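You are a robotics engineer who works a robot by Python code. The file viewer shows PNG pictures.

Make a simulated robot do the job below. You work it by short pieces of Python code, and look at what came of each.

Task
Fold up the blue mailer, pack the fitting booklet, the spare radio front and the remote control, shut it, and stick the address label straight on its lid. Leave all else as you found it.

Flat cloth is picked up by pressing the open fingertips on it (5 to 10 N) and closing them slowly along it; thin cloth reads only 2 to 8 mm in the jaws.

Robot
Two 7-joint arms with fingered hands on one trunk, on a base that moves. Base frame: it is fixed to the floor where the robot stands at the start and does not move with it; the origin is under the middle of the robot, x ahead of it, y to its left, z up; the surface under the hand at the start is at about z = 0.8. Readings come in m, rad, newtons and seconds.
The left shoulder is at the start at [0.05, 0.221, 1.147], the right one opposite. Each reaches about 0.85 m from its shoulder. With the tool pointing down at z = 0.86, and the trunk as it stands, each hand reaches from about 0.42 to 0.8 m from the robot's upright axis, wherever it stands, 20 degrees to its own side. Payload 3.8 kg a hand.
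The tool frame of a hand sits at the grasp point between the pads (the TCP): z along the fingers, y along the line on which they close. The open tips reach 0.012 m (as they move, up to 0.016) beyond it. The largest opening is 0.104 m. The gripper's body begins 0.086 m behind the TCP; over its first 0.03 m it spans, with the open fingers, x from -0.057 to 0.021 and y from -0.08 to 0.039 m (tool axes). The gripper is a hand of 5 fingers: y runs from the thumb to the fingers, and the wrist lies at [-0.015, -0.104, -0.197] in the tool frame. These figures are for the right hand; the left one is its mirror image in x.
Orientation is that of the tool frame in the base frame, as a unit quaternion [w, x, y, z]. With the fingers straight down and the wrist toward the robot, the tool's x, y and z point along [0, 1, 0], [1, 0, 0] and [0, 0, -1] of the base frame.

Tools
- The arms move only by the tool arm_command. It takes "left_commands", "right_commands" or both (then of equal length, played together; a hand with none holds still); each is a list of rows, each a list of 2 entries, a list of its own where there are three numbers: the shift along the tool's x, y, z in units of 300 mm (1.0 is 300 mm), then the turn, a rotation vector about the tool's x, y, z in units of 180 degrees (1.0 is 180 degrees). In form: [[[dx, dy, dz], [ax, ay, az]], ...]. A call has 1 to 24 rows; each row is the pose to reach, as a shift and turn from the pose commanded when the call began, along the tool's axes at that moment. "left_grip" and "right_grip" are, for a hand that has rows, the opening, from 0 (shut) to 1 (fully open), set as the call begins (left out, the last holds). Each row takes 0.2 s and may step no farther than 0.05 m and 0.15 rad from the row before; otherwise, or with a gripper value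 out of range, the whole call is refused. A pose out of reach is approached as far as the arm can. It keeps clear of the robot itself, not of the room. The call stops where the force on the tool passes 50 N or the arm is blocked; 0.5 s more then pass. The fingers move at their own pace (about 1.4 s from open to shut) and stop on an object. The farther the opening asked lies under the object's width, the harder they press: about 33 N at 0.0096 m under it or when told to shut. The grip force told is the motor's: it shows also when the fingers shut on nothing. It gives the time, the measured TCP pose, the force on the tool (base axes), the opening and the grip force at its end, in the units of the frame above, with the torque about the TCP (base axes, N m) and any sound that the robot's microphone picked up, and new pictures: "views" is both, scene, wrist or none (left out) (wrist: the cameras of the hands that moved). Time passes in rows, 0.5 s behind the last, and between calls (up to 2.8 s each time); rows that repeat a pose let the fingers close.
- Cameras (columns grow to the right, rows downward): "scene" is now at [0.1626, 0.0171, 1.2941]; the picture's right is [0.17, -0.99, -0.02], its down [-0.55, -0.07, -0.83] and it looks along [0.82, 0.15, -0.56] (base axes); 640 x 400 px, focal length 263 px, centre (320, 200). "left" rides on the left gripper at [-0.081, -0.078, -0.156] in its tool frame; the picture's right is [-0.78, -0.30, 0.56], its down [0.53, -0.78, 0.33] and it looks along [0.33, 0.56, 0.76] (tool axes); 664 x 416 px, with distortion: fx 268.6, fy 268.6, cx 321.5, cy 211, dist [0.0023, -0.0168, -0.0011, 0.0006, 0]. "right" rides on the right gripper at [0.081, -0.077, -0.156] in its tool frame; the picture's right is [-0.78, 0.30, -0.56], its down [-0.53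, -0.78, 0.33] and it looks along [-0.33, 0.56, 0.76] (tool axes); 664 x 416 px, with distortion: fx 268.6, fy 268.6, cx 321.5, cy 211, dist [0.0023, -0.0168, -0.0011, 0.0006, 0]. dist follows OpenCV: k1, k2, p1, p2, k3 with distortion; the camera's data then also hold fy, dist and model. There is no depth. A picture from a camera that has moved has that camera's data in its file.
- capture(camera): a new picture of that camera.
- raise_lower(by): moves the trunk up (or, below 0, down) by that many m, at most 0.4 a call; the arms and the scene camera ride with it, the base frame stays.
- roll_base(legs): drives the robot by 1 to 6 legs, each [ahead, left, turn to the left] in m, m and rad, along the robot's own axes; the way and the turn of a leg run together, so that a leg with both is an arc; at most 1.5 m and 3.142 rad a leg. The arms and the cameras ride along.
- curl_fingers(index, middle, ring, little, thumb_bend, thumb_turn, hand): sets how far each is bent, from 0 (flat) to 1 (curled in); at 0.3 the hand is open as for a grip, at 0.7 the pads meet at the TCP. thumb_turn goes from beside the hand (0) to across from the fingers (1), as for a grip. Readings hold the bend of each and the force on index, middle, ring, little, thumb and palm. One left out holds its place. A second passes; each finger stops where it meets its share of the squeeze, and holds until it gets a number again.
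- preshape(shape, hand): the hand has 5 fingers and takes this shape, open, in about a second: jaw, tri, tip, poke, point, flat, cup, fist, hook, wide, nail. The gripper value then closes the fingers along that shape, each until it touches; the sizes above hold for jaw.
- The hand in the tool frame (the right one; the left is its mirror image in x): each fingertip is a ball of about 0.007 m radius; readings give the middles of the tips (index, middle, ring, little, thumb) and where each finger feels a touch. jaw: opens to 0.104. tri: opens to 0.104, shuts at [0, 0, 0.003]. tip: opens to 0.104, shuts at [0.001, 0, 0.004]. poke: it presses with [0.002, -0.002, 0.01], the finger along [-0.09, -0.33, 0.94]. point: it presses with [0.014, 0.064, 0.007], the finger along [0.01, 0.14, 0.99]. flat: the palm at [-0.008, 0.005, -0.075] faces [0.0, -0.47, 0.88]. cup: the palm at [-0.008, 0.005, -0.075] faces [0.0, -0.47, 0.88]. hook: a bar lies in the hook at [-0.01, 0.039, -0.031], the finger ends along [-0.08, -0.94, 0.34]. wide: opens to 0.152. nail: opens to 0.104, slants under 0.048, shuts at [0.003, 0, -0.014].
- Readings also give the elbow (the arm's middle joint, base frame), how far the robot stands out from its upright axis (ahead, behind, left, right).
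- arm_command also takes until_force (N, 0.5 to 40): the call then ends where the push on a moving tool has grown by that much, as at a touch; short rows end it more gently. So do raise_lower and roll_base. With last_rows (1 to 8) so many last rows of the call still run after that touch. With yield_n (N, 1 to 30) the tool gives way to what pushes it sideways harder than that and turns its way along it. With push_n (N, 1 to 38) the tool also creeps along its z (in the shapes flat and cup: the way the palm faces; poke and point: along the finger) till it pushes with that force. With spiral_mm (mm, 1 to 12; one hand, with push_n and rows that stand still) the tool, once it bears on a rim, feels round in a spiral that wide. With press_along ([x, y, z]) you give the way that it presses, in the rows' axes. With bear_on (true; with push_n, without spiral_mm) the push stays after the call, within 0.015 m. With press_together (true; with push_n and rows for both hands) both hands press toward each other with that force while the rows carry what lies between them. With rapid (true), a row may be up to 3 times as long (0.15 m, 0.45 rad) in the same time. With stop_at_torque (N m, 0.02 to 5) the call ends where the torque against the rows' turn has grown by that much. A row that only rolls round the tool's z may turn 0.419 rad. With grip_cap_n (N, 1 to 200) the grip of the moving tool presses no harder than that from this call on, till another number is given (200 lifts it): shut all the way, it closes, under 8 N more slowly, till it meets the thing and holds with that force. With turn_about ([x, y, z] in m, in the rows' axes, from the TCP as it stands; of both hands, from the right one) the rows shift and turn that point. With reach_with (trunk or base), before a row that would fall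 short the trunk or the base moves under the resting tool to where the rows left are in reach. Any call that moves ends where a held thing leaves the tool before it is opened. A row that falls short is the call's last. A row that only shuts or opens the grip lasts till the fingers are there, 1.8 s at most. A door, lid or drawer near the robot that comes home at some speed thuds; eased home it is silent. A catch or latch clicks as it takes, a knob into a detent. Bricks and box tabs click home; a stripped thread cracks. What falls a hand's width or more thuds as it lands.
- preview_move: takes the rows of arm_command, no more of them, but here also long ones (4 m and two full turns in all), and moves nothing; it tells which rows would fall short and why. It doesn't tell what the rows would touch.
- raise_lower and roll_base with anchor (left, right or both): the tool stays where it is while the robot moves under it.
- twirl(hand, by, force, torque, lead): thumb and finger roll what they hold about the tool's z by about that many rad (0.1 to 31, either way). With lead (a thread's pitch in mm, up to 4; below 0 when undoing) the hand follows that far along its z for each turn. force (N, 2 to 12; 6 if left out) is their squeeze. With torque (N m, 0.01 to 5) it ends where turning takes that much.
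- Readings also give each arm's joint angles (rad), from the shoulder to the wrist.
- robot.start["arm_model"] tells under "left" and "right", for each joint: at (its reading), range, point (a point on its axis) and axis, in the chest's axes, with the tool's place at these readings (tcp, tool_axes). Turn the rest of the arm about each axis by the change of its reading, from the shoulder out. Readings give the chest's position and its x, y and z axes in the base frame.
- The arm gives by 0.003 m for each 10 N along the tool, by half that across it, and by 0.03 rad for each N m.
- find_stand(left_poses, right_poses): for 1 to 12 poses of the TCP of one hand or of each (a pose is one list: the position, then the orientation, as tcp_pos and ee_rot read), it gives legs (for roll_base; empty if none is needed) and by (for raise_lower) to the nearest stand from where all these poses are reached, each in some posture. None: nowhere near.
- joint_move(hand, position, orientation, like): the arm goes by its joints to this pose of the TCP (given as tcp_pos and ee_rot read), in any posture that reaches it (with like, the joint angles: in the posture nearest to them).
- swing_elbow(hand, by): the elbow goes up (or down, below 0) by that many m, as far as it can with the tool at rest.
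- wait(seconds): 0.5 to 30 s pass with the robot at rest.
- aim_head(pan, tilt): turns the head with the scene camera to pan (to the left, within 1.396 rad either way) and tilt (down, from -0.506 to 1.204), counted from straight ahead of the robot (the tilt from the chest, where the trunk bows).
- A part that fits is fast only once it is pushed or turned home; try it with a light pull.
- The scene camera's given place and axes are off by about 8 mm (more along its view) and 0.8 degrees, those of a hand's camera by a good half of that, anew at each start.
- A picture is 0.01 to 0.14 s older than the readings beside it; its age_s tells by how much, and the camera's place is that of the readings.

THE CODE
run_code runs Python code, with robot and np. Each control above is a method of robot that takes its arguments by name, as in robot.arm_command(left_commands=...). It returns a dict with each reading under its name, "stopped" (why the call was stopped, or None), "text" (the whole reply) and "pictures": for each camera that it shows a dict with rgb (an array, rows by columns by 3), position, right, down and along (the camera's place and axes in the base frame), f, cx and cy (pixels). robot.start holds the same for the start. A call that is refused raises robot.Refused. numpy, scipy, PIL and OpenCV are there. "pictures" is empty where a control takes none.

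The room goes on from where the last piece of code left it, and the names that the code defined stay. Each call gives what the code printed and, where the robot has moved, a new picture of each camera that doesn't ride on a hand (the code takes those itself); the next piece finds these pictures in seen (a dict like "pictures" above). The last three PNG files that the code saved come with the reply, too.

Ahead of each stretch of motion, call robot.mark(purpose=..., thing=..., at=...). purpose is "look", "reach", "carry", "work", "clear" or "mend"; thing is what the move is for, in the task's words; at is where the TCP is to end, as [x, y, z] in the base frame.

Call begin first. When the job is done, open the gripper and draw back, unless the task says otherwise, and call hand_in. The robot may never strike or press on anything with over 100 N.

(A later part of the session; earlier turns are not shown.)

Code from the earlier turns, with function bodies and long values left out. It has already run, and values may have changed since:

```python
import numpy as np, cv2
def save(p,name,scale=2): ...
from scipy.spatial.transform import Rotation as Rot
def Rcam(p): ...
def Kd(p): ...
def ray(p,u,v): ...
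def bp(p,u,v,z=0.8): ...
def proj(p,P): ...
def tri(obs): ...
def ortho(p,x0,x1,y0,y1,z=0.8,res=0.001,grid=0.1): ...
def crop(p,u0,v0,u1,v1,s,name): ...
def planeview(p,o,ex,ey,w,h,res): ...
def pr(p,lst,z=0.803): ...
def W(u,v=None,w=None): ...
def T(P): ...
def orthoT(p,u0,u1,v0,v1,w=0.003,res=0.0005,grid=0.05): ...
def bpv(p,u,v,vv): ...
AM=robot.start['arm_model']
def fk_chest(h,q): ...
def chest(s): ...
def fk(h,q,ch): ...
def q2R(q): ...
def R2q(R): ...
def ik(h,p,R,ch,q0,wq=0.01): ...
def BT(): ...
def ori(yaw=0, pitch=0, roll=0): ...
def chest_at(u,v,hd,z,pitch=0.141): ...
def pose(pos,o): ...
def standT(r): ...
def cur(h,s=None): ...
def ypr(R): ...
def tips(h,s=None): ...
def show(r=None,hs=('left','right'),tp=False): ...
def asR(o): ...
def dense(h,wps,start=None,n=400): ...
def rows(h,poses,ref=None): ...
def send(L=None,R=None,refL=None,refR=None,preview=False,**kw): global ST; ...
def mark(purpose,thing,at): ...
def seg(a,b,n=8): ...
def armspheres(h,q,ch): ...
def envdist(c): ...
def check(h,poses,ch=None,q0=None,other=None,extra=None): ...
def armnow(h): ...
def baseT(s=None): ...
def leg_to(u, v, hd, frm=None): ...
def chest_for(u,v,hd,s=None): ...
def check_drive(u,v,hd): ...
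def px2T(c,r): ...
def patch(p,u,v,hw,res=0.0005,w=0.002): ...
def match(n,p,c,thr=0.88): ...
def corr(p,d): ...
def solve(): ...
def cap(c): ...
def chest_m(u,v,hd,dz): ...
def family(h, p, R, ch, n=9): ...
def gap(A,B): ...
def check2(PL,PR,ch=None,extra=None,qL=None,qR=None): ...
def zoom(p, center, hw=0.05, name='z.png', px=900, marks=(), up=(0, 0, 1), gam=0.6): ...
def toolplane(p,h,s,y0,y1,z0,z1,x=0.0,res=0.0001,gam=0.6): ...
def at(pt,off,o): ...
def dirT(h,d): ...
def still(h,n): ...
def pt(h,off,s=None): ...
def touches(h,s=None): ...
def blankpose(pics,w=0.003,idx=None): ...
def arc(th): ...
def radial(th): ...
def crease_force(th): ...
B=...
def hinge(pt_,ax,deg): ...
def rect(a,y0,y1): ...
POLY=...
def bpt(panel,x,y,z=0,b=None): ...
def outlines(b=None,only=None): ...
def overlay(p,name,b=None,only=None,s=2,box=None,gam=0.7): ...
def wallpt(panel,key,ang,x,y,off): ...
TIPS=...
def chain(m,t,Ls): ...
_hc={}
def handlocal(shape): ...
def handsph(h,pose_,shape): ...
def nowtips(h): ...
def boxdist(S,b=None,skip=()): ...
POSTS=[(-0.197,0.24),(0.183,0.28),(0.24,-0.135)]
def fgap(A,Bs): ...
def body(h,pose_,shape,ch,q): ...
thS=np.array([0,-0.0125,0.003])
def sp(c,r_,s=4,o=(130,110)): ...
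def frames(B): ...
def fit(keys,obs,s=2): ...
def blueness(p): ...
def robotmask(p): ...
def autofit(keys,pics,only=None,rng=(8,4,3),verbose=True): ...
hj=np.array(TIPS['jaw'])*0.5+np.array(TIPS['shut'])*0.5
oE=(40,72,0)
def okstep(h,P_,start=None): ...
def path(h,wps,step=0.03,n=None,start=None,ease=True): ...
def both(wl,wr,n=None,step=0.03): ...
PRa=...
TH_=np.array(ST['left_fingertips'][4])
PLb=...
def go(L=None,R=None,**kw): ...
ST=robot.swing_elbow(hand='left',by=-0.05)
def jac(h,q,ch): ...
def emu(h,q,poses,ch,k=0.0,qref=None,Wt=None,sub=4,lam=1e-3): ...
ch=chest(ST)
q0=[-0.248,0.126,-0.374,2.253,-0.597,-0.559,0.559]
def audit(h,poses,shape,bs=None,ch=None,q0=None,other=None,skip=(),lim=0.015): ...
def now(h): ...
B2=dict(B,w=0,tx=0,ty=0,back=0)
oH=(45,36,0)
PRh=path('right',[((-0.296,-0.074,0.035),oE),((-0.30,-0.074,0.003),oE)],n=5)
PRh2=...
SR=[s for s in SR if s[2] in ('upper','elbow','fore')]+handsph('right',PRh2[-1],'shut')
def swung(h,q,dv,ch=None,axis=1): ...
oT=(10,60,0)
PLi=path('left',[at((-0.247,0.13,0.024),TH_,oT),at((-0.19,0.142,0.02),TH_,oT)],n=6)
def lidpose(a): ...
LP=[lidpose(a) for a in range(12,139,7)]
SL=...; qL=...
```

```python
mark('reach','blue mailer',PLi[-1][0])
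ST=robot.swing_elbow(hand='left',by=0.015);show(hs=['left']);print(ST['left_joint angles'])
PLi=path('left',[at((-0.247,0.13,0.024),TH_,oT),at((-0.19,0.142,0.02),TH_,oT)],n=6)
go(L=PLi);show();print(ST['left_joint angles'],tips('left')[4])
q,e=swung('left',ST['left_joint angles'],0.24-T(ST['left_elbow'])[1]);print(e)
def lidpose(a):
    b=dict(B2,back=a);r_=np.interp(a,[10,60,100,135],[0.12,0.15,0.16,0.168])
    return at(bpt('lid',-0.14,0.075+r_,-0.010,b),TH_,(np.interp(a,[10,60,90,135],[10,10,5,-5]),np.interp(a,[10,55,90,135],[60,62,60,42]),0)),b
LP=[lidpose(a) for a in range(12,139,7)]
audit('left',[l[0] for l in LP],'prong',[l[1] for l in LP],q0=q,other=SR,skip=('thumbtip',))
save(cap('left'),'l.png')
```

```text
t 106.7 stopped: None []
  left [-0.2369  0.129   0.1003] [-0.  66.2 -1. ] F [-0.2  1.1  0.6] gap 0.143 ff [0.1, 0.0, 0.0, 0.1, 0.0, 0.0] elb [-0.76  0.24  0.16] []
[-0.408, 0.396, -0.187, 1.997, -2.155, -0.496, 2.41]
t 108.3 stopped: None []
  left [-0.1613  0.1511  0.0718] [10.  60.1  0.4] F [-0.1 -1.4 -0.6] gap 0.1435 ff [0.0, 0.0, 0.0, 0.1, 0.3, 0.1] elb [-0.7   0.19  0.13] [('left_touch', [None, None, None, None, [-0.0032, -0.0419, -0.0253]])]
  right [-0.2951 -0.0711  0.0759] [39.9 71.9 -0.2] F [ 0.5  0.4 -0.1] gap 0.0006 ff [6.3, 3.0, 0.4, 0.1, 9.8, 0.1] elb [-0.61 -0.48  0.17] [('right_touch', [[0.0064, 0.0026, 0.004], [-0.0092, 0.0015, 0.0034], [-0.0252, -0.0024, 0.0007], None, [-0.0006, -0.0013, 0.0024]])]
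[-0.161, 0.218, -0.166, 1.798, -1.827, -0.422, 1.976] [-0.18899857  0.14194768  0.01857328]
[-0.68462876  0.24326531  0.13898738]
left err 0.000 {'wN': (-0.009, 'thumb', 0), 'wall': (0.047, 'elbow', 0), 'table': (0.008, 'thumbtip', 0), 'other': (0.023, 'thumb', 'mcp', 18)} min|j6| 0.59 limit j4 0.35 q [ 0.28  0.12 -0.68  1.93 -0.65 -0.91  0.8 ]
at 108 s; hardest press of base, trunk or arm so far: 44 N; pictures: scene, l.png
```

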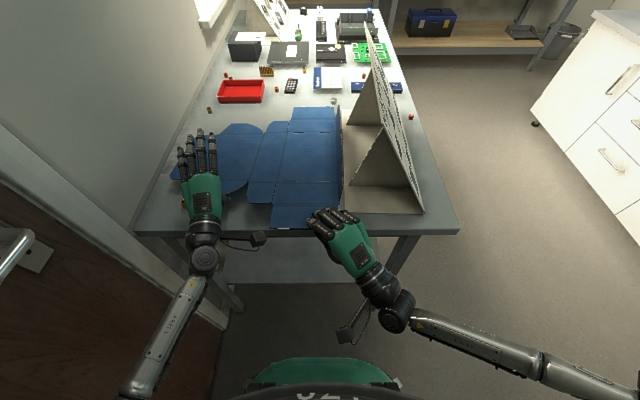

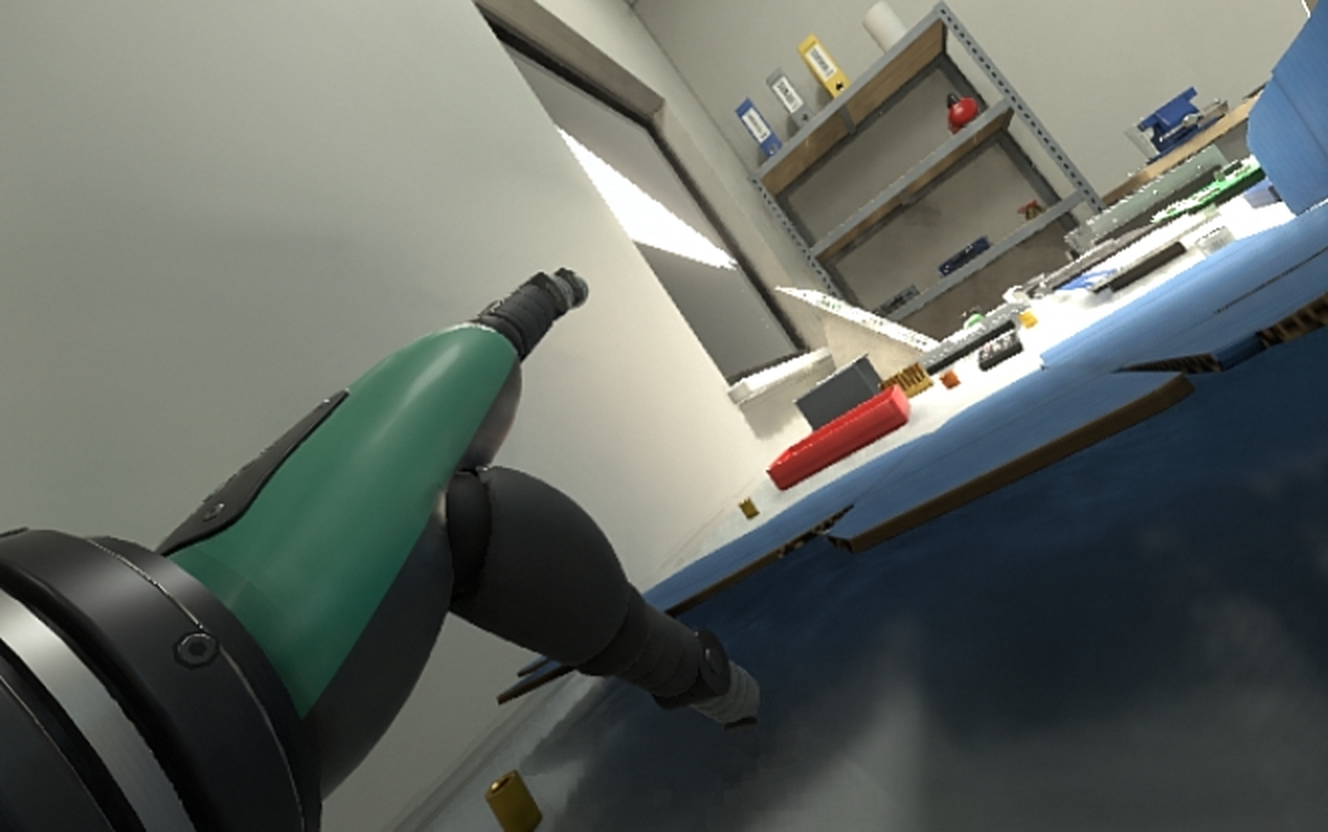

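```python
p,R=cur('right')
mark('carry','blue mailer',(-0.30,-0.074,0.008))
go(R=path('right',[(p+[-0.003,0,-0.04],R),(p+[-0.007,0,-0.068],R)],n=5));show()
p,R=cur('right')
mark('clear','blue mailer',(-0.34,-0.108,0.01))
go(R=[(p,R)]*2+path('right',[(p+[-0.042,-0.036,0.002],R)],n=4),right_grip=0.6,grip_cap_n=200);show()
Sc=cap('scene');Lc=cap('left');Rc=cap('right')
B.update(w=0.015,tx=7,ty=2)
autofit(['u','v','w','yaw','tx','ty','back'],[Sc],only=['base','back','lid','tuck','wN','wF','eBN','eBF','eFN','sN','s2N','s2F'],rng=(8,4,3))
overlay(Sc,'s.png',s=4,box=(160,80,420,290));print(bpt('s2N',-0.203,-0.02),bpt('s2N',-0.264,-0.068),bpt('s2N',-0.264,0.068))
```

```text
t 109.7 stopped: None []
  left [-0.1614  0.1498  0.0726] [10.2 60.2  0.4] F [-1.1 -2.5 -1.9] gap 0.1428 ff [0.1, 0.0, 0.1, 0.0, 2.3, 0.1] elb [-0.71  0.19  0.13] [('left_touch', [None, None, None, None, [-0.0086, -0.0412, -0.0225]])]
  right [-0.2996 -0.0709  0.0107] [39.9 72.2 -0.2] F [0.9 1.6 2.4] gap 0.0007 ff [7.0, 4.9, 0.9, 0.1, 11.1, 0.1] elb [-0.61 -0.45  0.16] [('right_touch', [[0.0059, 0.004, 0.0053], [-0.0089, 0.003, 0.0062], [-0.0264, -0.0019, 0.0025], None, [-0.0001, -0.0021, 0.0004]])]
t 113.4 stopped: None []
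  left [-0.161   0.1505  0.0719] [10.2 60.2  0.4] F [-0.  -0.4  0.1] gap 0.1404 ff [0.0, 0.1, 0.0, 0.0, 0.1, 0.1] elb [-0.7   0.19  0.12] []
  right [-0.3421 -0.1091  0.0113] [40.  71.7 -0.1] F [ 0.3  0.2 -0.2] gap 0.06 ff [0.0, 0.0, 0.1, 0.1, 0.0, 0.0] elb [-0.63 -0.49  0.18] []
{'u': -0.05, 'v': -0.0635, 'w': 0.0108, 'yaw': -6.7, 'tx': -2.0, 'ty': 0.9, 'back': 1.8} n [169] med 0.45
[-0.25387522 -0.0595337   0.01534009] [-0.32006096 -0.10001387  0.01774919] [-0.30416197  0.03496646  0.01289813]
at 113 s; hardest press of base, trunk or arm so far: 44 N; pictures: scene, s.png
```

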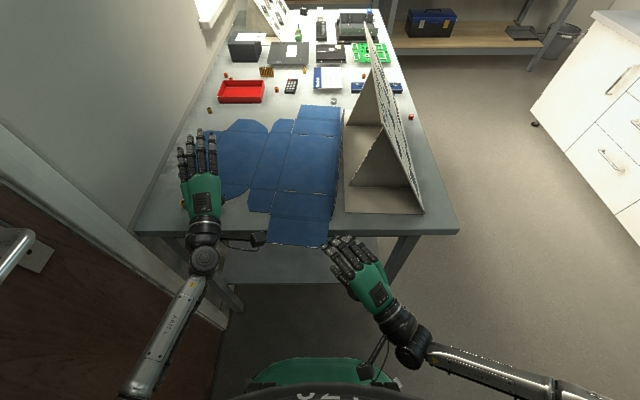

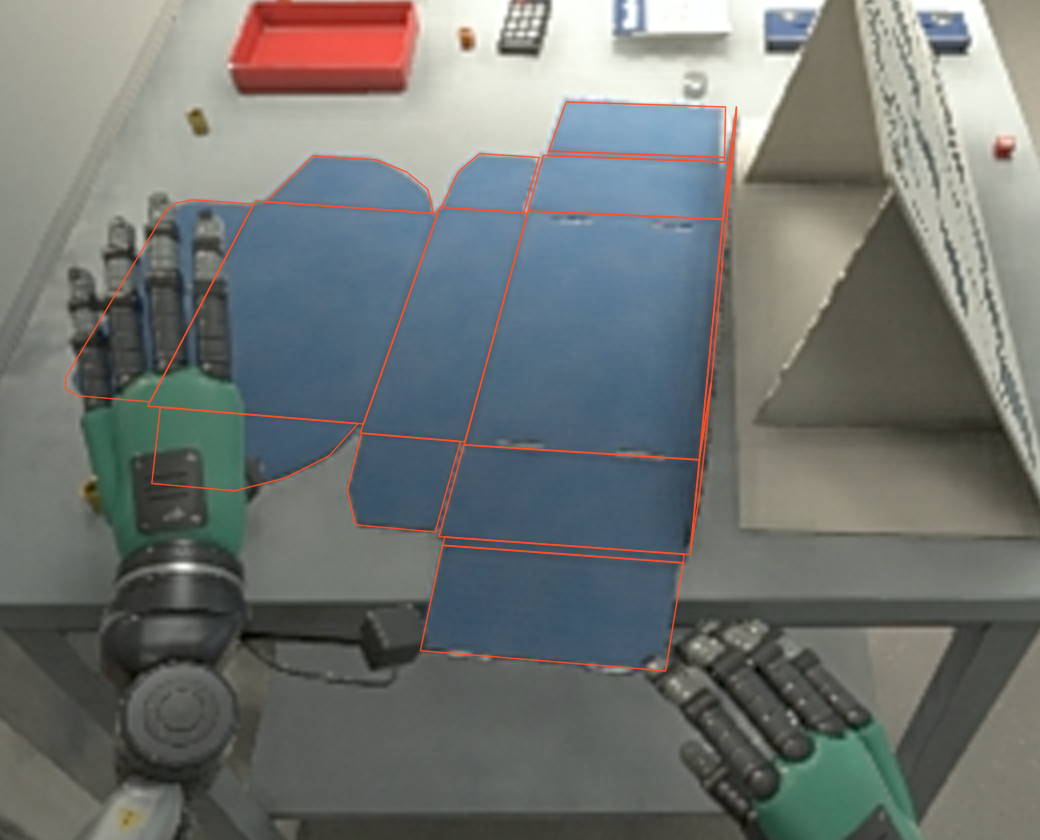

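```python
B.update(w=0.004,tx=3,ty=1,back=3)
autofit(['u','v','w','yaw','tx','ty','back','front'],[Sc,Lc,Rc],rng=(8,4,3))
overlay(Lc,'l.png');print(tips('left')[4],bpt('wN',-0.168,0.21))
```

```text
{'u': -0.0492, 'v': -0.0652, 'w': 0.0099, 'yaw': -7.3, 'tx': 3.4, 'ty': -1.1, 'back': -1.5, 'front': 91.9} n [221, 114, 222] med 0.72
[-0.18825836  0.15216089  0.02355321] [-0.18925593  0.16426025  0.01897919]
at 113 s; hardest press of base, trunk or arm so far: 44 N; pictures: l.png
```

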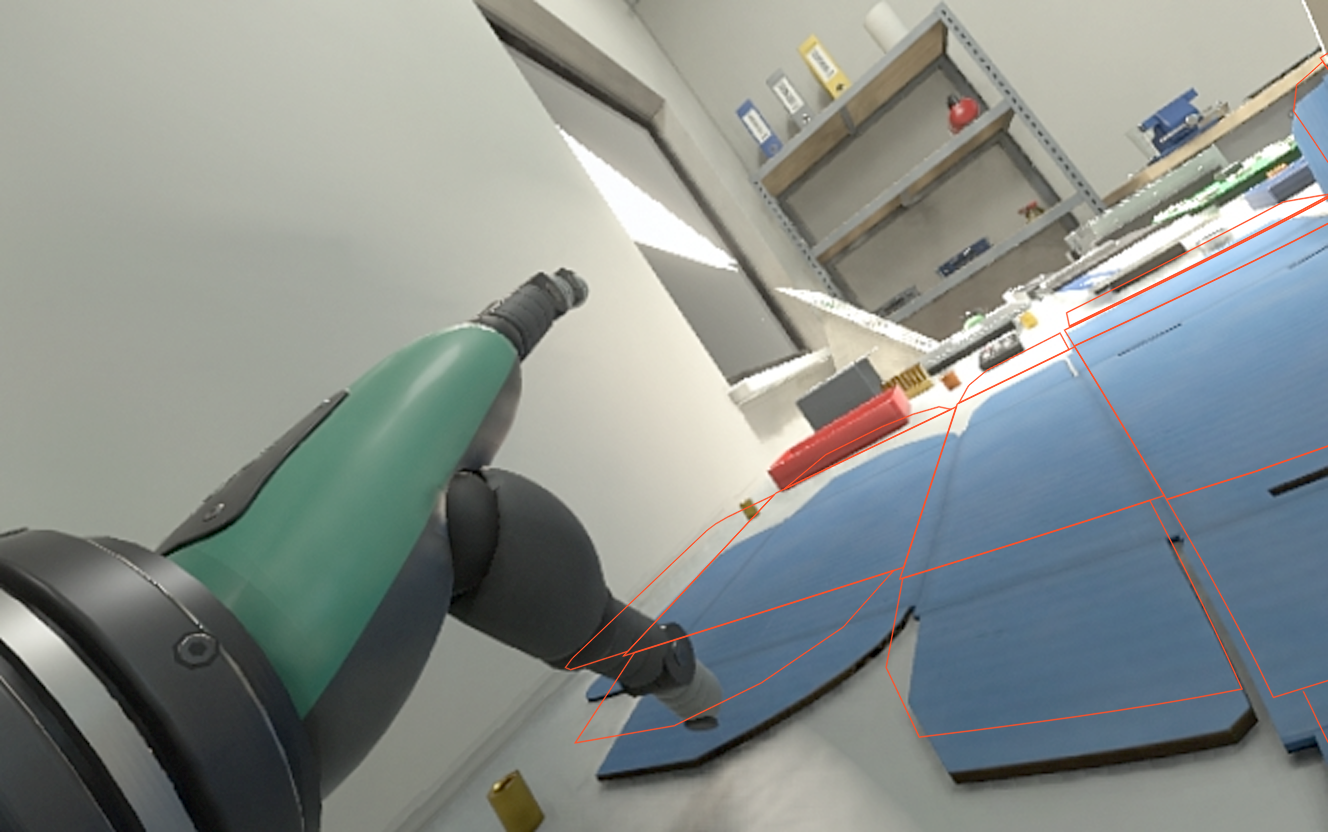

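```python
print(ST['left_fingertips'],ST['left_bend'])
B.update(w=0,tx=0,ty=0,back=0,front=85)
autofit(['u','v','yaw','front'],[Sc,Lc,Rc],rng=(8,4,3))
p,R=cur('left')
PL=path('left',[(p+[-0.075,-0.005,-0.008],(12,56,0))],n=4)
audit('left',PL,'prong',other=now('right'))
mark('mend','blue mailer',PL[-1][0])
go(L=PL)
ST=robot.curl_fingers(hand='left',thumb_bend=0.72,thumb_turn=0.97);show();print(ST['left_fingertips'],ST['left_joint angles'])
g=bpt('s2N',-0.246,0.015);print(g)
```

```text
[[-0.011, 0.0959, -0.0236], [0.0113, 0.1054, -0.019], [0.0319, 0.0965, -0.0248], [0.0539, 0.0784, -0.0382], [0.0061, -0.0552, 0.001]] [0.0, 0.0, 0.01, 0.0, 0.32, 1.0]
{'u': -0.0421, 'v': -0.0622, 'yaw': -6.5, 'front': 85.5} n [251, 118, 77] med 0.74
left err 0.000 {'table': (0.005, 'thumbtip', 2)} min|j6| 0.41 limit j4 0.50 q [-0.42  0.17 -0.14  2.01 -1.79 -0.42  1.87]
t 116.1 stopped: None []
  left [-0.2359  0.147   0.0643] [11.8 55.8  0. ] F [ 0.3 -0.9 -0.2] gap 0.0962 ff [0.0, 0.0, 0.0, 0.0, 0.1, 0.0] elb [-0.77  0.19  0.15] [('left_mean force', [0.23, 0.06, -0.11])]
  right [-0.342  -0.1094  0.0133] [40.  71.7 -0.2] F [-0.7 -0.3  0.6] gap 0.06 ff [0.0, 0.1, 0.1, 0.0, 0.1, 0.1] elb [-0.63 -0.49  0.18] [('right_mean force', [0.23, -0.27, 0.18])]
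[[-0.011, 0.0959, -0.0236], [0.0113, 0.1054, -0.019], [0.0319, 0.0965, -0.0248], [0.0539, 0.0784, -0.0382], [-0.0038, -0.0108, 0.005]] [-0.41, 0.218, -0.161, 2.009, -1.733, -0.466, 1.854]
[-0.28485066 -0.01957264  0.0015    ]
at 116 s; hardest press of base, trunk or arm so far: 44 N; pictures: scene
```

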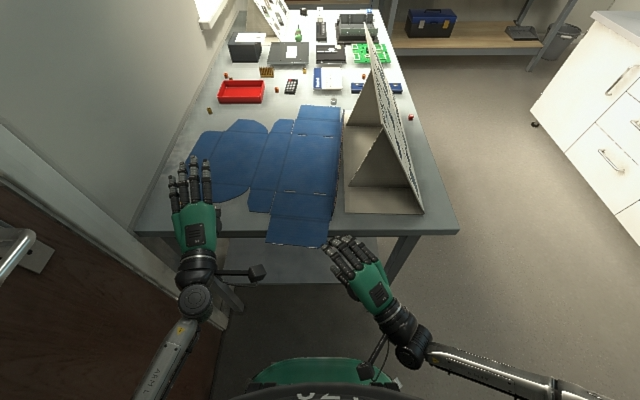

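```python
TIPS['prong']=nowtips('left').tolist();_hc.pop('prong',None);TH_=np.array(ST['left_fingertips'][4])
oE=(36,76,0);oT=(12,55,0)
PL,PR=both([at((-0.255,0.16,0.026),TH_,oT)],[((-0.335,-0.07,0.003),oE),((-0.316,-0.042,0.002),oE),((-0.289,-0.023,0.002),oE)],n=6)
SL,_=audit('left',PL,'prong');audit('right',PR,nowtips('right'),other=SL)
mark('mend','blue mailer',PR[-1][0])
go(L=PL,R=PR,right_grip=0.4)
send(R=still('right',3),right_grip=0.0,grip_cap_n=30);show()
p,R=cur('right')
mark('work','blue mailer',p+[0.002,-0.005,0.088])
go(R=path('right',[(p+[-0.002,-0.003,0.04],(39,76,0)),(p+[0.002,-0.005,0.088],(42,76,0))],n=6));show(hs=['right'])
Sc=cap('scene');Lc=cap('left')
B.update(u=-0.047,v=-0.045,w=0.04,ty=8.3,tx=-2,yaw=-0.5)
autofit(['u','v','w','yaw','tx','ty','back'],[Sc,Lc],only=['base','back','lid','tuck','wN','wF','eBN','eBF','eFN'],rng=(10,6,3))
overlay(Lc,'l.png');overlay(Sc,'s.png',s=4,box=(160,80,420,290));print(bpt('wN',-0.168,0.208),bpt('wN',-0.168,0.261),tips('left')[4])
```

```text
left err 0.000 {} min|j6| 0.47 limit j4 0.51 q [-0.45  0.3  -0.17  1.96 -1.8  -0.53  2.01]
right err 0.000 {} min|j6| 1.01 limit j7 0.28 q [ 0.29  0.37 -1.25  1.3  -2.3  -1.02  2.7 ]
Traceback (most recent call last):
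  File "code69", line 7, in <module>
    go(L=PL,R=PR,right_grip=0.4)
    ~~^^^^^^^^^^^^^^^^^^^^^^^^^^
  File "code61", line 5, in go
    r=_go(L=L,R=R,**kw)
  File "code21", line 16, in go
    if 'every row is in reach' not in r['text']: raise RuntimeError(r['text'])
                                                 ^^^^^^^^^^^^^^^^^^^^^^^^^^^^^
RuntimeError: right hand would fall short: row 2 (row 2: the arm would meet the robot's body; short by 0.02 m and 0.052 rad; another posture of the arm reaches the last pose; with reach_with the robot looks for a place from which the rows are in reach)
left fingertips at the last pose, as now bent (base frame): [[0.59, 0.247, 0.93], [0.607, 0.265, 0.936], [0.605, 0.288, 0.931], [0.59, 0.316, 0.924], [0.557, 0.266, 0.826]]
right fingertips at the last pose, as now bent (base frame): [[0.447, 0.135, 0.836], [0.448, 0.118, 0.836], [0.446, 0.102, 0.838], [0.435, 0.085, 0.843], [0.428, 0.127, 0.762]]
at 116 s; hardest press of base, trunk or arm so far: 44 N; pictures: scene
```

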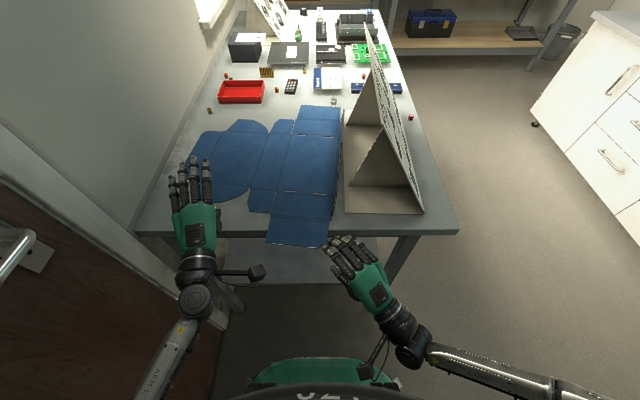

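```python
oE=(40,74,0)
PL,PR=both([at((-0.255,0.16,0.026),TH_,oT)],[((-0.32,-0.09,0.003),oE),((-0.30,-0.055,0.002),oE),((-0.289,-0.023,0.002),oE)],n=6)
go(L=PL,R=PR,right_grip=0.45)
send(R=still('right',3),right_grip=0.0,grip_cap_n=30);show()
p,R=cur('right')
mark('work','blue mailer',p+[0.002,-0.005,0.088])
go(R=path('right',[(p+[-0.002,-0.003,0.04],(43,74,0)),(p+[0.002,-0.005,0.088],(46,74,0))],n=6));show(hs=['right'])
Sc=cap('scene');Lc=cap('left')
B.update(u=-0.047,v=-0.045,w=0.04,ty=8.3,tx=-2,yaw=-0.5)
autofit(['u','v','w','yaw','tx','ty','back'],[Sc,Lc],only=['base','back','lid','tuck','wN','wF','eBN','eBF','eFN'],rng=(10,6,3))
overlay(Lc,'l.png');overlay(Sc,'s.png',s=4,box=(160,80,420,290));print(bpt('wN',-0.168,0.208),bpt('wN',-0.168,0.261),tips('left')[4])
```

```text
t 120.8 stopped: None []
  left [-0.2554  0.1627  0.0366] [11.7 55.2 -0. ] F [ 0.3  0.2 -0.1] gap 0.0893 ff [0.1, 0.0, 0.1, 0.1, 0.1, 0.0] elb [-0.78  0.22  0.15] [('left_mean force', [-0.11, 0.03, 0.01])]
  right [-0.2885 -0.0225  0.0005] [40.1 74.5 -0.1] F [1.5 0.4 3.6] gap 0.0025 ff [16.9, 7.7, 3.8, 0.0, 25.9, 0.0] elb [-0.59 -0.4   0.14] [('right_mean force', [0.1, -0.18, 0.93]), ('right_touch', [[0.0082, 0.0039, 0.0055], [-0.01, 0.004, 0.0039], [-0.0263, 0.0032, 0.001], None, [0.0009, -0.0006, 0.0012]])]
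t 122.3 stopped: None []
  right [-0.2874 -0.0293  0.0868] [45.9 73.5  0.1] F [ 0.3 -0.4 -0.4] gap 0.0016 ff [18.0, 6.2, 1.5, 0.0, 25.8, 0.1] elb [-0.58 -0.46  0.17] [('right_touch', [[0.0071, 0.0049, 0.0042], [-0.0095, 0.0018, 0.0032], [-0.0258, -0.0025, -0.0011], None, [0.0008, 0.0008, 0.0005]])]
{'u': -0.0463, 'v': -0.0612, 'w': 0.0383, 'yaw': -4.8, 'tx': -3.0, 'ty': 9.5, 'back': 1.3} n [120, 166] med 0.59
[-0.19365346  0.16124409  0.05611432] [-0.18906986  0.2139957   0.05382129] [-0.25513576  0.15865084  0.03096369]
at 122 s; hardest press of base, trunk or arm so far: 44 N; pictures: scene, l.png, s.png
```

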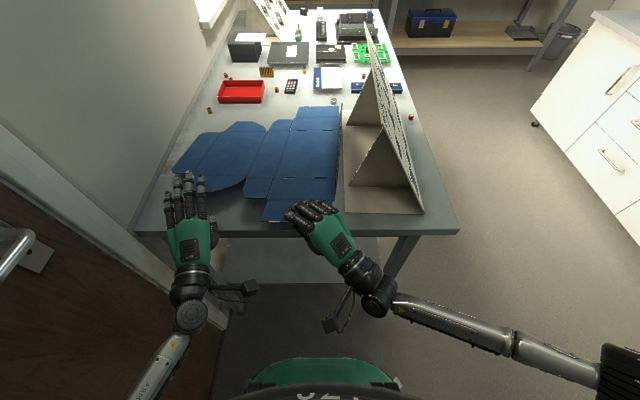

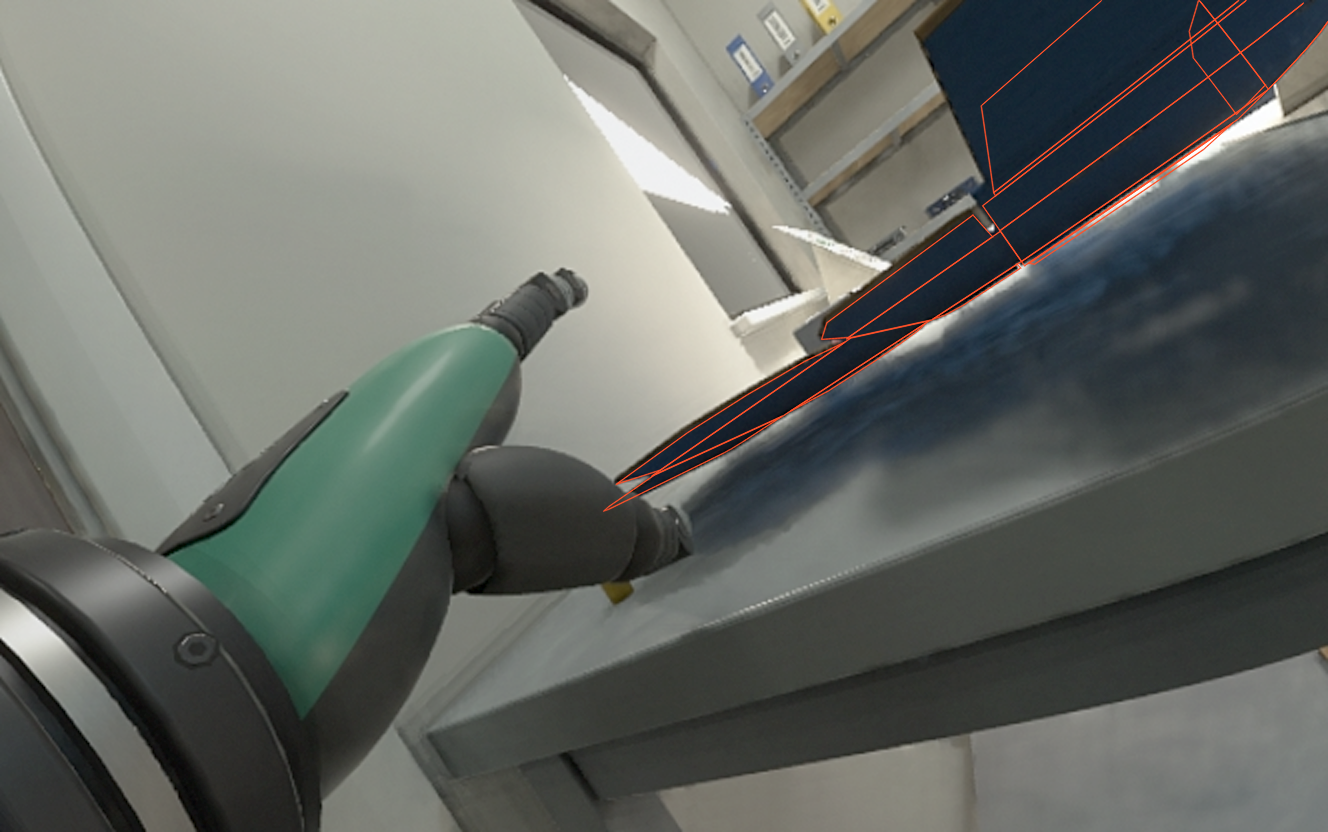

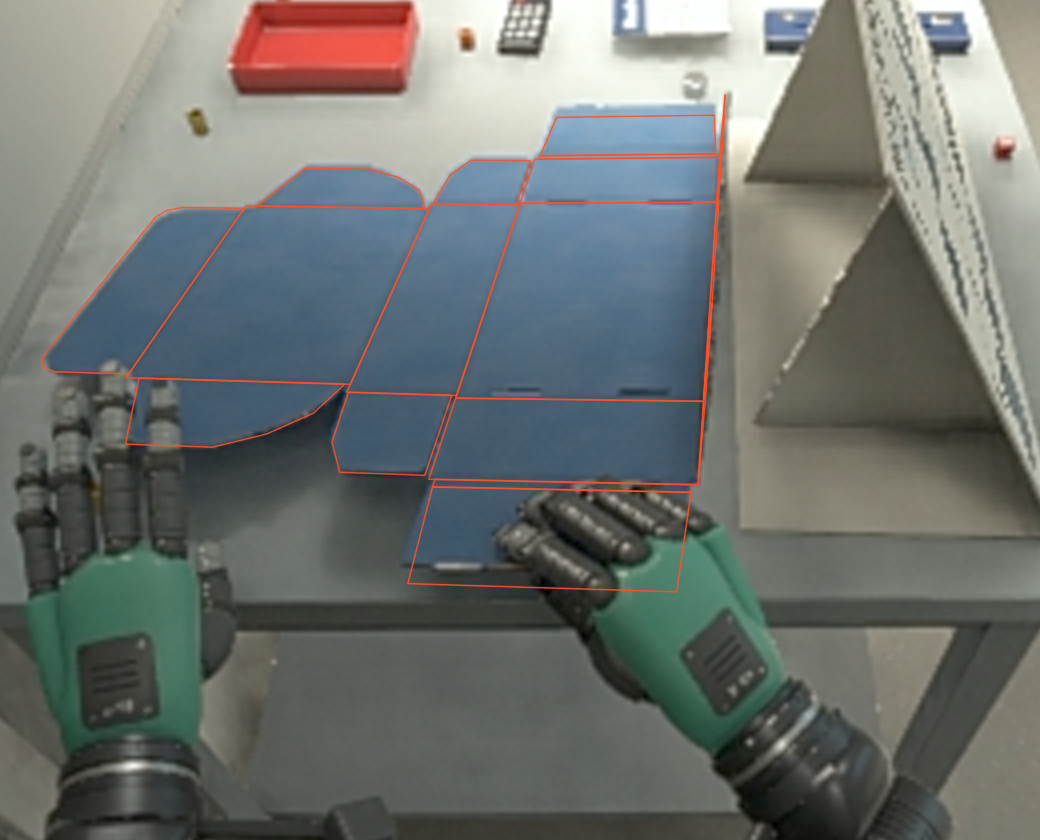

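```python
oT=(12,57,0)
PL=path('left',[at((-0.158,0.174,0.028),TH_,oT)],n=5)
audit('left',PL,'prong',other=now('right'),lim=0.02)
mark('reach','blue mailer',PL[-1][0])
go(L=PL);show(hs=['left']);print(tips('left')[4],ST['left_joint angles'])
p,R=cur('right')
mark('work','blue mailer',(-0.292,-0.026,-0.001))
go(R=path('right',[((-0.289,-0.028,0.045),(46,75,0)),((-0.292,-0.026,-0.001),(46,76,0))],n=7));show();print(touches('left'))
Sc=cap('scene');Lc=cap('left')
B.update(u=-0.048,v=-0.058,w=0.003,ty=0,tx=2,yaw=-4,back=8)
autofit(['u','v','w','yaw','tx','ty','back','lid'],[Sc,Lc],only=['base','back','lid','tuck','wF','eBN','eBF','eFN','s2F','sN'],rng=(10,6,3))
overlay(Lc,'l.png')
```

```text
left err 0.000 {'s2N': (0.01, 'cam', 4), 'wN': (0.012, 'thumbtip', 4), 'table': (0.013, 'thumb', 0)} min|j6| 0.45 limit j4 0.58 q [-0.13  0.27 -0.17  1.71 -1.77 -0.45  2.01]
t 123.8 stopped: None []
  left [-0.1567  0.1796  0.0401] [12.3 56.8 -0.2] F [ 0.7 -0.   0.3] gap 0.0897 ff [0.0, 0.1, 0.0, 0.0, 0.0, 0.1] elb [-0.69  0.21  0.13] []
[-0.15643679  0.17540759  0.03456292] [-0.129, 0.278, -0.171, 1.709, -1.733, -0.457, 1.981]
t 125.7 stopped: None []
  left [-0.1572  0.1797  0.0403] [12.3 56.9 -0.2] F [-0.9  1.2  1.3] gap 0.1182 ff [0.1, 0.0, 0.0, 0.1, 4.6, 0.0] elb [-0.69  0.21  0.13] [('left_touch', [None, None, None, None, [-0.0172, -0.042, 0.0087]])]
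  right [-0.2906 -0.0248  0.0023] [46.2 76.2 -0.2] F [ 1.3 -0.5  4.3] gap 0.0011 ff [15.7, 7.8, 6.3, 0.0, 26.0, 0.1] elb [-0.56 -0.41  0.15] [('right_touch', [[0.0056, 0.0029, 0.0032], [-0.0115, 0.0032, 0.0036], [-0.0269, 0.0009, 0.0014], None, [0.0003, -0.0009, 0.0017]])]
[None, None, None, None, [-0.1688, 0.1594, 0.0004]]
{'u': -0.0509, 'v': -0.0597, 'w': 0.0126, 'yaw': -5.1, 'tx': 1.2, 'ty': 1.6, 'back': 1.8, 'lid': 6.2} n [137, 106] med 0.6
at 126 s; hardest press of base, trunk or arm so far: 44 N; pictures: scene, l.png
```

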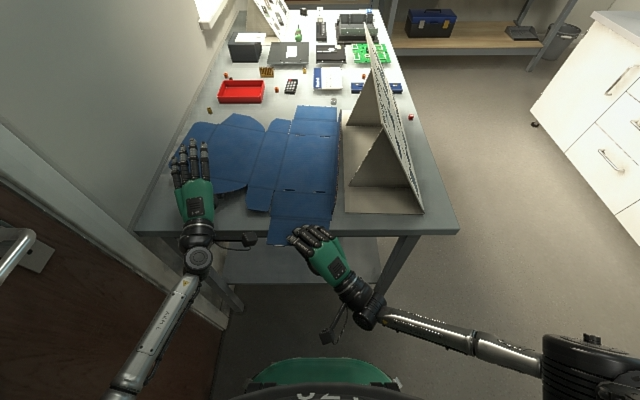

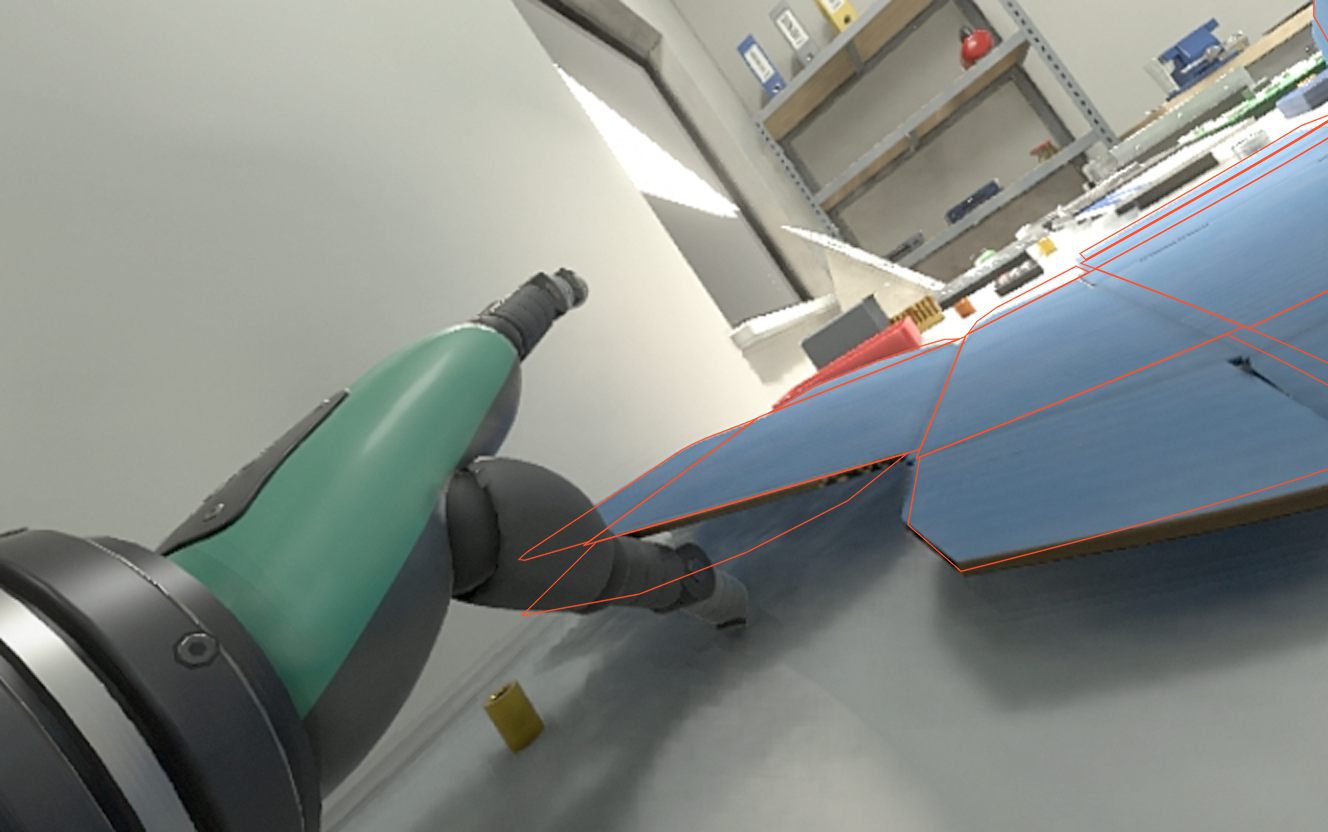

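```python
B2=dict(B,u=-0.049,v=-0.059,yaw=-5,w=0,tx=0,ty=0,back=0,lid=0)
def lidpinch(a,b0=None):
    b=dict(b0 or B2,back=a);M=frames(b)['lid'];pit=np.interp(a,[20,50,95,125],[74,80,85,104]);yw=np.interp(a,[20,60,100],[14,10,0])
    return (bpt('lid',-0.134,0.234,0,b),M[:3,:3]@ori(yw,pit,0)),b
LP=[lidpinch(a) for a in np.arange(21,141,6.5)]
print([ (l[0][0].round(3).tolist()) for l in LP[::3]],ypr(LP[0][0][1]))
PL0=path('left',[LP[0][0]],n=6)
SL,q=audit('left',PL0,hj,B2,other=now('right'),skip=('wN','lid'))
audit('left',[l[0] for l in LP],'shut',[l[1] for l in LP],q0=q,other=now('right'),skip=('wN',))
for q_ in emu('left',q,[l[0] for l in LP],chest(ST),sub=2)[::3]: print(q_.round(2),T(fk('left',q_,chest(ST))[2][3]).round(2))
print({k:v for k,v in boxdist(now('right'),LP[-1][1]).items() if v[0]<0.03})
```

```text
[[-0.163, 0.175, 0.058], [-0.165, 0.148, 0.105], [-0.169, 0.107, 0.139], [-0.173, 0.056, 0.158], [-0.178, 0.003, 0.159], [-0.183, -0.048, 0.141], [-0.186, -0.09, 0.108]] [ 9.8 79.5 20.4]
left err 0.000 {'wall': (0.028, 'elbow', 5), 'table': (-0.001, 'thumb', 0), 'post': (0.037, 'thumb', 5)} min|j6| 0.52 limit j5 0.61 q [-0.    0.52 -0.45  1.46 -2.26 -0.89  2.32]
left err 0.000 {'lid': (0.013, 'f0tip', 0), 'wall': (-0.037, 'elbow', 15), 'handle': (-0.07, 'elbow', 18), 'table': (0.013, 'thenar', 0), 'post': (0.046, 'thumb', 0), 'other': (0.037, 'mcp', 'f2', 18)} min|j6| 0.05 limit j5 0.20 q [ 0.64  0.66 -1.03  1.99 -2.67  0.78  1.38]
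[-0.    0.52 -0.45  1.46 -2.26 -0.89  2.32] [-0.66  0.27  0.15]
[-0.01  0.63 -0.46  1.61 -2.38 -0.8   2.12] [-0.66  0.29  0.17]
[-0.01  0.71 -0.46  1.77 -2.49 -0.6   1.91] [-0.66  0.31  0.18]
[ 0.    0.75 -0.46  1.95 -2.56 -0.24  1.72] [-0.65  0.32  0.19]
[ 0.11  0.72 -0.53  2.07 -2.66  0.17  1.59] [-0.63  0.31  0.18]
[ 0.49  0.83 -0.87  2.05 -2.52  0.42  1.44] [-0.56  0.33  0.22]
[ 0.64  0.66 -1.03  1.99 -2.67  0.78  1.38] [-0.52  0.29  0.21]
{'sN': (0.022, 'f3tip'), 's1N': (0.016, 'f3tip'), 's2N': (-0.006, 'thumbtip')}
at 126 s; hardest press of base, trunk or arm so far: 44 N; pictures: none, as the robot has not moved
```

```python
TJ=np.array([0,-0.059,0.0024])
def lidpush(a,b0=None):
    b=dict(b0 or B2,back=a);r_=np.interp(a,[15,60,135],[0.16,0.17,0.17])
    return at(bpt('lid',-0.135,0.075+r_,-0.010,b),TJ,(np.interp(a,[15,60,90,135],[14,12,10,0]),np.interp(a,[15,40,65,100,135],[68,72,77,75,46]),0)),b
LP=[lidpush(a) for a in np.arange(16,141,6.5)]
print(LP[0][0][0],cur('left')[0])
PL0=path('left',[LP[0][0]],n=6)
SL,q=audit('left',PL0,'jaw',B2,other=now('right'),skip=('wN','lid'))
audit('left',[l[0] for l in LP],'jaw',[l[1] for l in LP],q0=q,other=now('right'),skip=('wN',))
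for q_ in emu('left',q,[l[0] for l in LP],chest(ST),sub=2)[::3]: print(q_.round(2),T(fk('left',q_,chest(ST))[2][3]).round(2))
```

```text
[-0.14414695  0.18841207  0.0917088 ] [-0.1572314   0.17970908  0.0403    ]
left err 0.000 {'table': (-0.01, 'thumb', 0), 'post': (0.048, 'thumb', 4)} min|j6| 0.49 limit j2 0.69 q [-0.07  0.36 -0.24  1.69 -1.91 -0.63  2.18]
left err 0.000 {'tuck': (0.005, 'f0tip', 10), 'post': (0.049, 'thumb', 0)} min|j6| 0.29 limit j2 0.07 q [-0.01 -0.33 -0.44  1.89 -0.95 -0.57  0.56]
[-0.07  0.36 -0.24  1.69 -1.91 -0.63  2.18] [-0.68  0.23  0.13]
[-0.1   0.32 -0.21  1.84 -1.87 -0.58  2.05] [-0.68  0.22  0.13]
[-0.1   0.26 -0.24  1.94 -1.87 -0.57  1.94] [-0.69  0.2   0.13]
[-0.08  0.16 -0.31  2.   -1.88 -0.55  1.81] [-0.68  0.17  0.12]
[-0.07  0.05 -0.4   2.   -1.88 -0.54  1.69] [-0.68  0.13  0.12]
[-0.13 -0.29 -0.35  2.01 -1.53 -0.29  1.1 ] [-0.69  0.04  0.13]
[-0.01 -0.3  -0.43  1.94 -0.92 -0.57  0.54] [-0.66  0.03  0.13]
at 126 s; hardest press of base, trunk or arm so far: 44 N; pictures: none, as the robot has not moved
```

```python
T7=np.array([0,-0.044,0.005])
P1=at(LP[1][0][0]+LP[1][0][1]@TJ,T7,LP[1][0][1])
PL=path('left',[P1],n=7)
mark('work','blue mailer',P1[0])
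go(L=PL,left_grip=0.72);show();print(tips('left')[4],touches('left'),ST['left_joint angles'])
Sc=cap('scene');Lc=cap('left')
B.update(back=18,w=0.008)
autofit(['u','v','w','yaw','tx','ty','back','lid'],[Sc],only=['base','back','lid','tuck','wF','eBN','eBF','eFN','s2F','sN','front','eFF'],rng=(10,6,3))
overlay(Lc,'l.png');overlay(Sc,'s.png',s=4,box=(140,80,420,290));
```

```text
t 127.5 stopped: None []
  left [-0.1515  0.1806  0.0976] [13.7 68.8  0.2] F [-1.  -1.6 -1.7] gap 0.0766 ff [0.1, 0.0, 0.0, 0.0, 2.2, 0.0] elb [-0.68  0.23  0.13] [('left_touch', [None, None, None, None, [-0.0047, -0.0496, -0.0219]])]
  right [-0.2903 -0.0245  0.0026] [46.1 76.3 -0.1] F [1.5 0.2 3.5] gap 0.001 ff [15.8, 7.9, 6.3, 0.0, 26.1, 0.1] elb [-0.56 -0.41  0.15] [('right_touch', [[0.0051, 0.0027, 0.0054], [-0.0114, 0.0025, 0.004], [-0.0276, 0.0015, 0.0015], None, [0.0001, -0.001, 0.0008]])]
[-0.16945555  0.1739887   0.04748827] [None, None, None, None, [-0.1877, 0.167, 0.0593]] [-0.096, 0.363, -0.248, 1.73, -1.906, -0.646, 2.159]
{'u': -0.0806, 'v': -0.0615, 'w': 0.0192, 'yaw': -6.4, 'tx': -3.9, 'ty': -1.5, 'back': 44.4, 'lid': -4.8} n [200] med 0.47
at 128 s; hardest press of base, trunk or arm so far: 44 N; pictures: scene, l.png, s.png
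```

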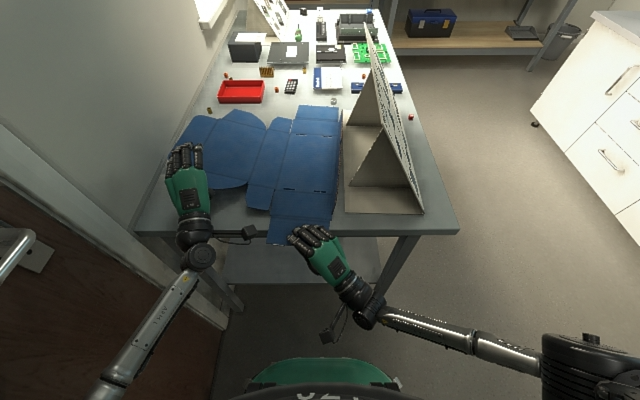

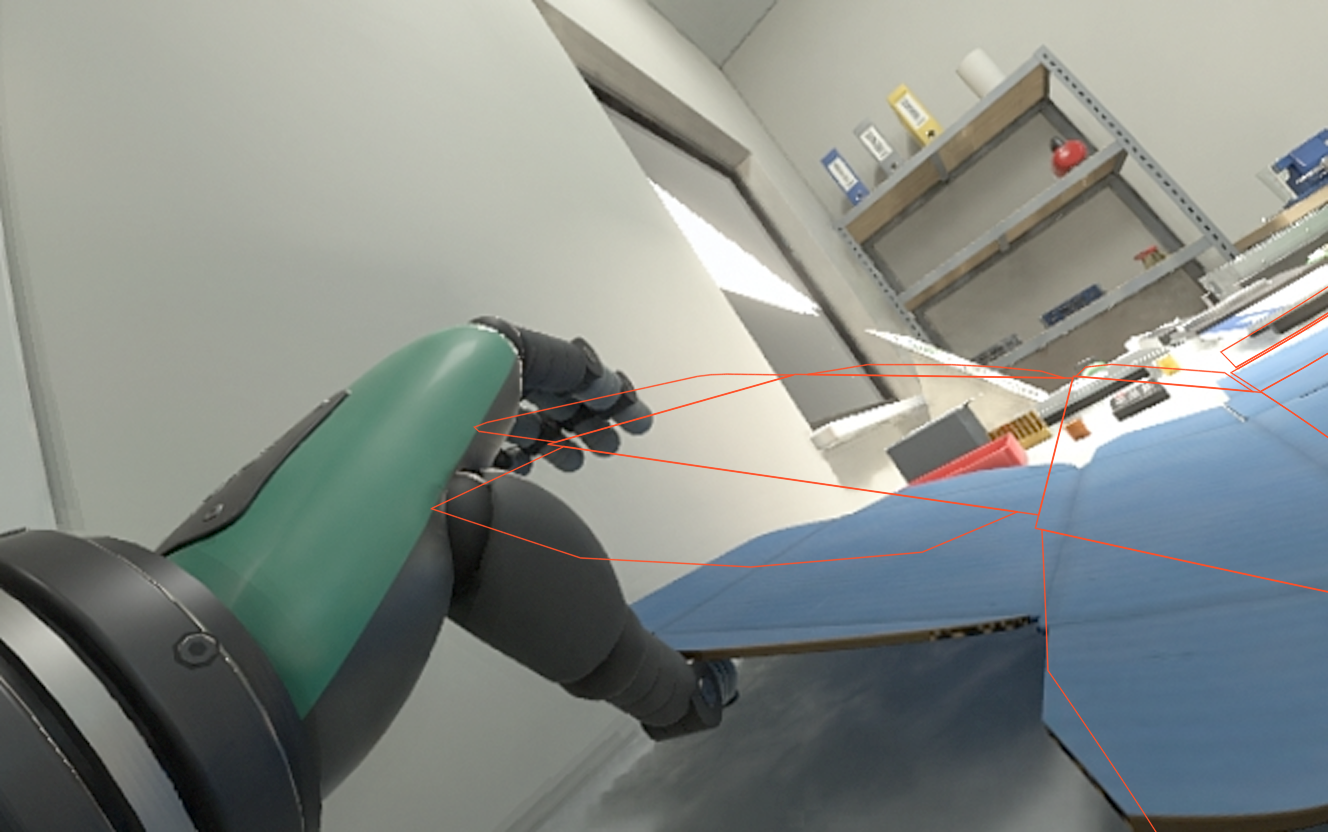

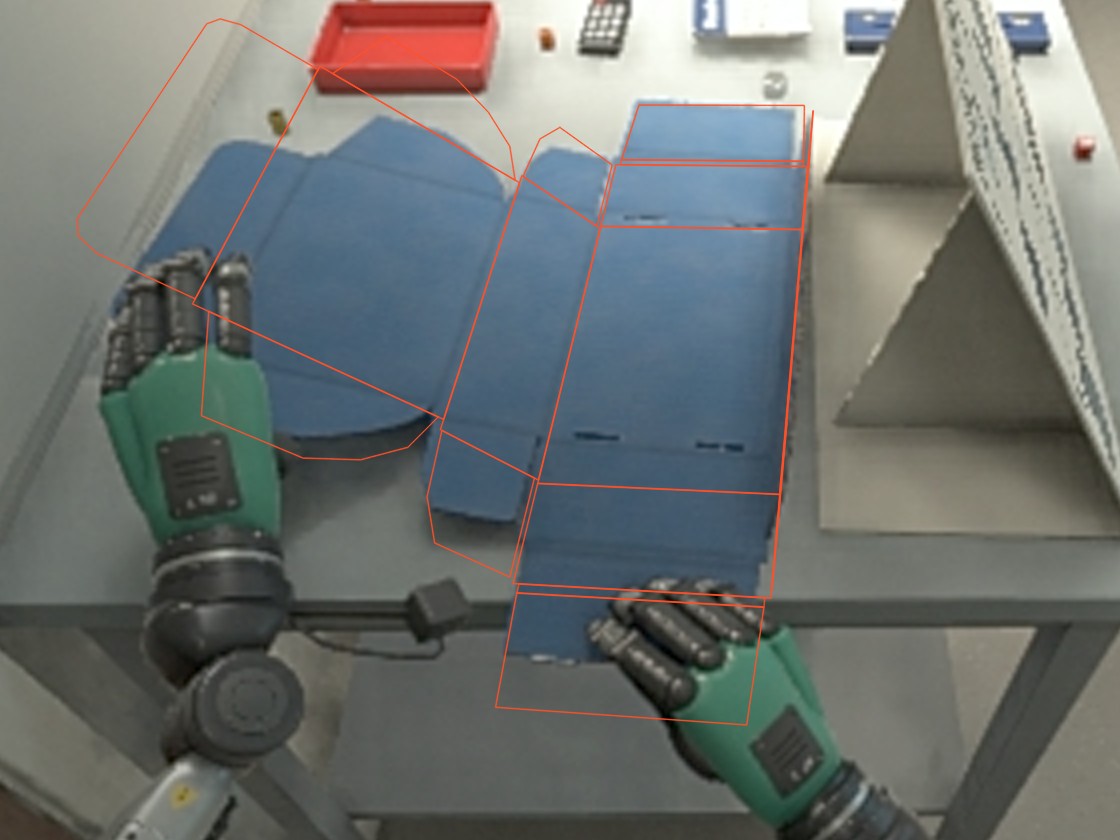

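```python
B.update(u=-0.049,v=-0.061,yaw=-6.5,w=0.008,tx=2,ty=1,back=10,lid=4,wN=8)
fit(['u','v','yaw','w','tx','back','lid','wN'],[(Sc,'base',-0.1125,0.039,596+560,437+320,4),(Sc,'base',-0.1125,-0.039,719+560,446+320,4),(Sc,'base',0.1125,0.039,646+560,219+320,4),(Sc,'base',0.1125,-0.039,749+560,225+320,4),(Sc,'wF',0.168,0.261,381+560,117+320,4),(Sc,'eBF',0.185,0.127,552+560,148+320,4),(Sc,'eBN',-0.185,0.127,434+560,512+320,4),(Sc,'lid',-0.109,0.144,438+560,415+320,4),
 (Lc,'lid',-0.109,0.144,1045,626),(Lc,'lid',0.109,0.144,1078,468),(Lc,'eBN',-0.16,0.139,1044,720),(Lc,'eBN',-0.185,0.127,1128,818),(Lc,'wF',0.168,0.261,916,482),(Lc,'wN',-0.168,0.208,690,654)])
print(bpt('wN',-0.168,0.208),bpt('wN',-0.168,0.261))
```

```text
{'u': -0.0477, 'v': -0.0602, 'yaw': -5.7448, 'w': 0.0083, 'tx': 9.5854, 'back': -8.2965, 'lid': 12.2772, 'wN': 17.2406} [ 0.7 -0.9  0.3  2.2 -0.  -1.6 -0.8  1.7 -1.3 -0.1 -0.6 -1.1 -0.8 -1.
 -0.7 -1.1  0.5 -4.2  3.4 -3.6  1.4  3.6 -1.9 -0.  -6.1  2.5  2.  -0.3]
[-0.19125839  0.15557644  0.06161861] [-0.18590261  0.20685137  0.07391482]
at 128 s; hardest press of base, trunk or arm so far: 44 N; pictures: none, as the robot has not moved
```

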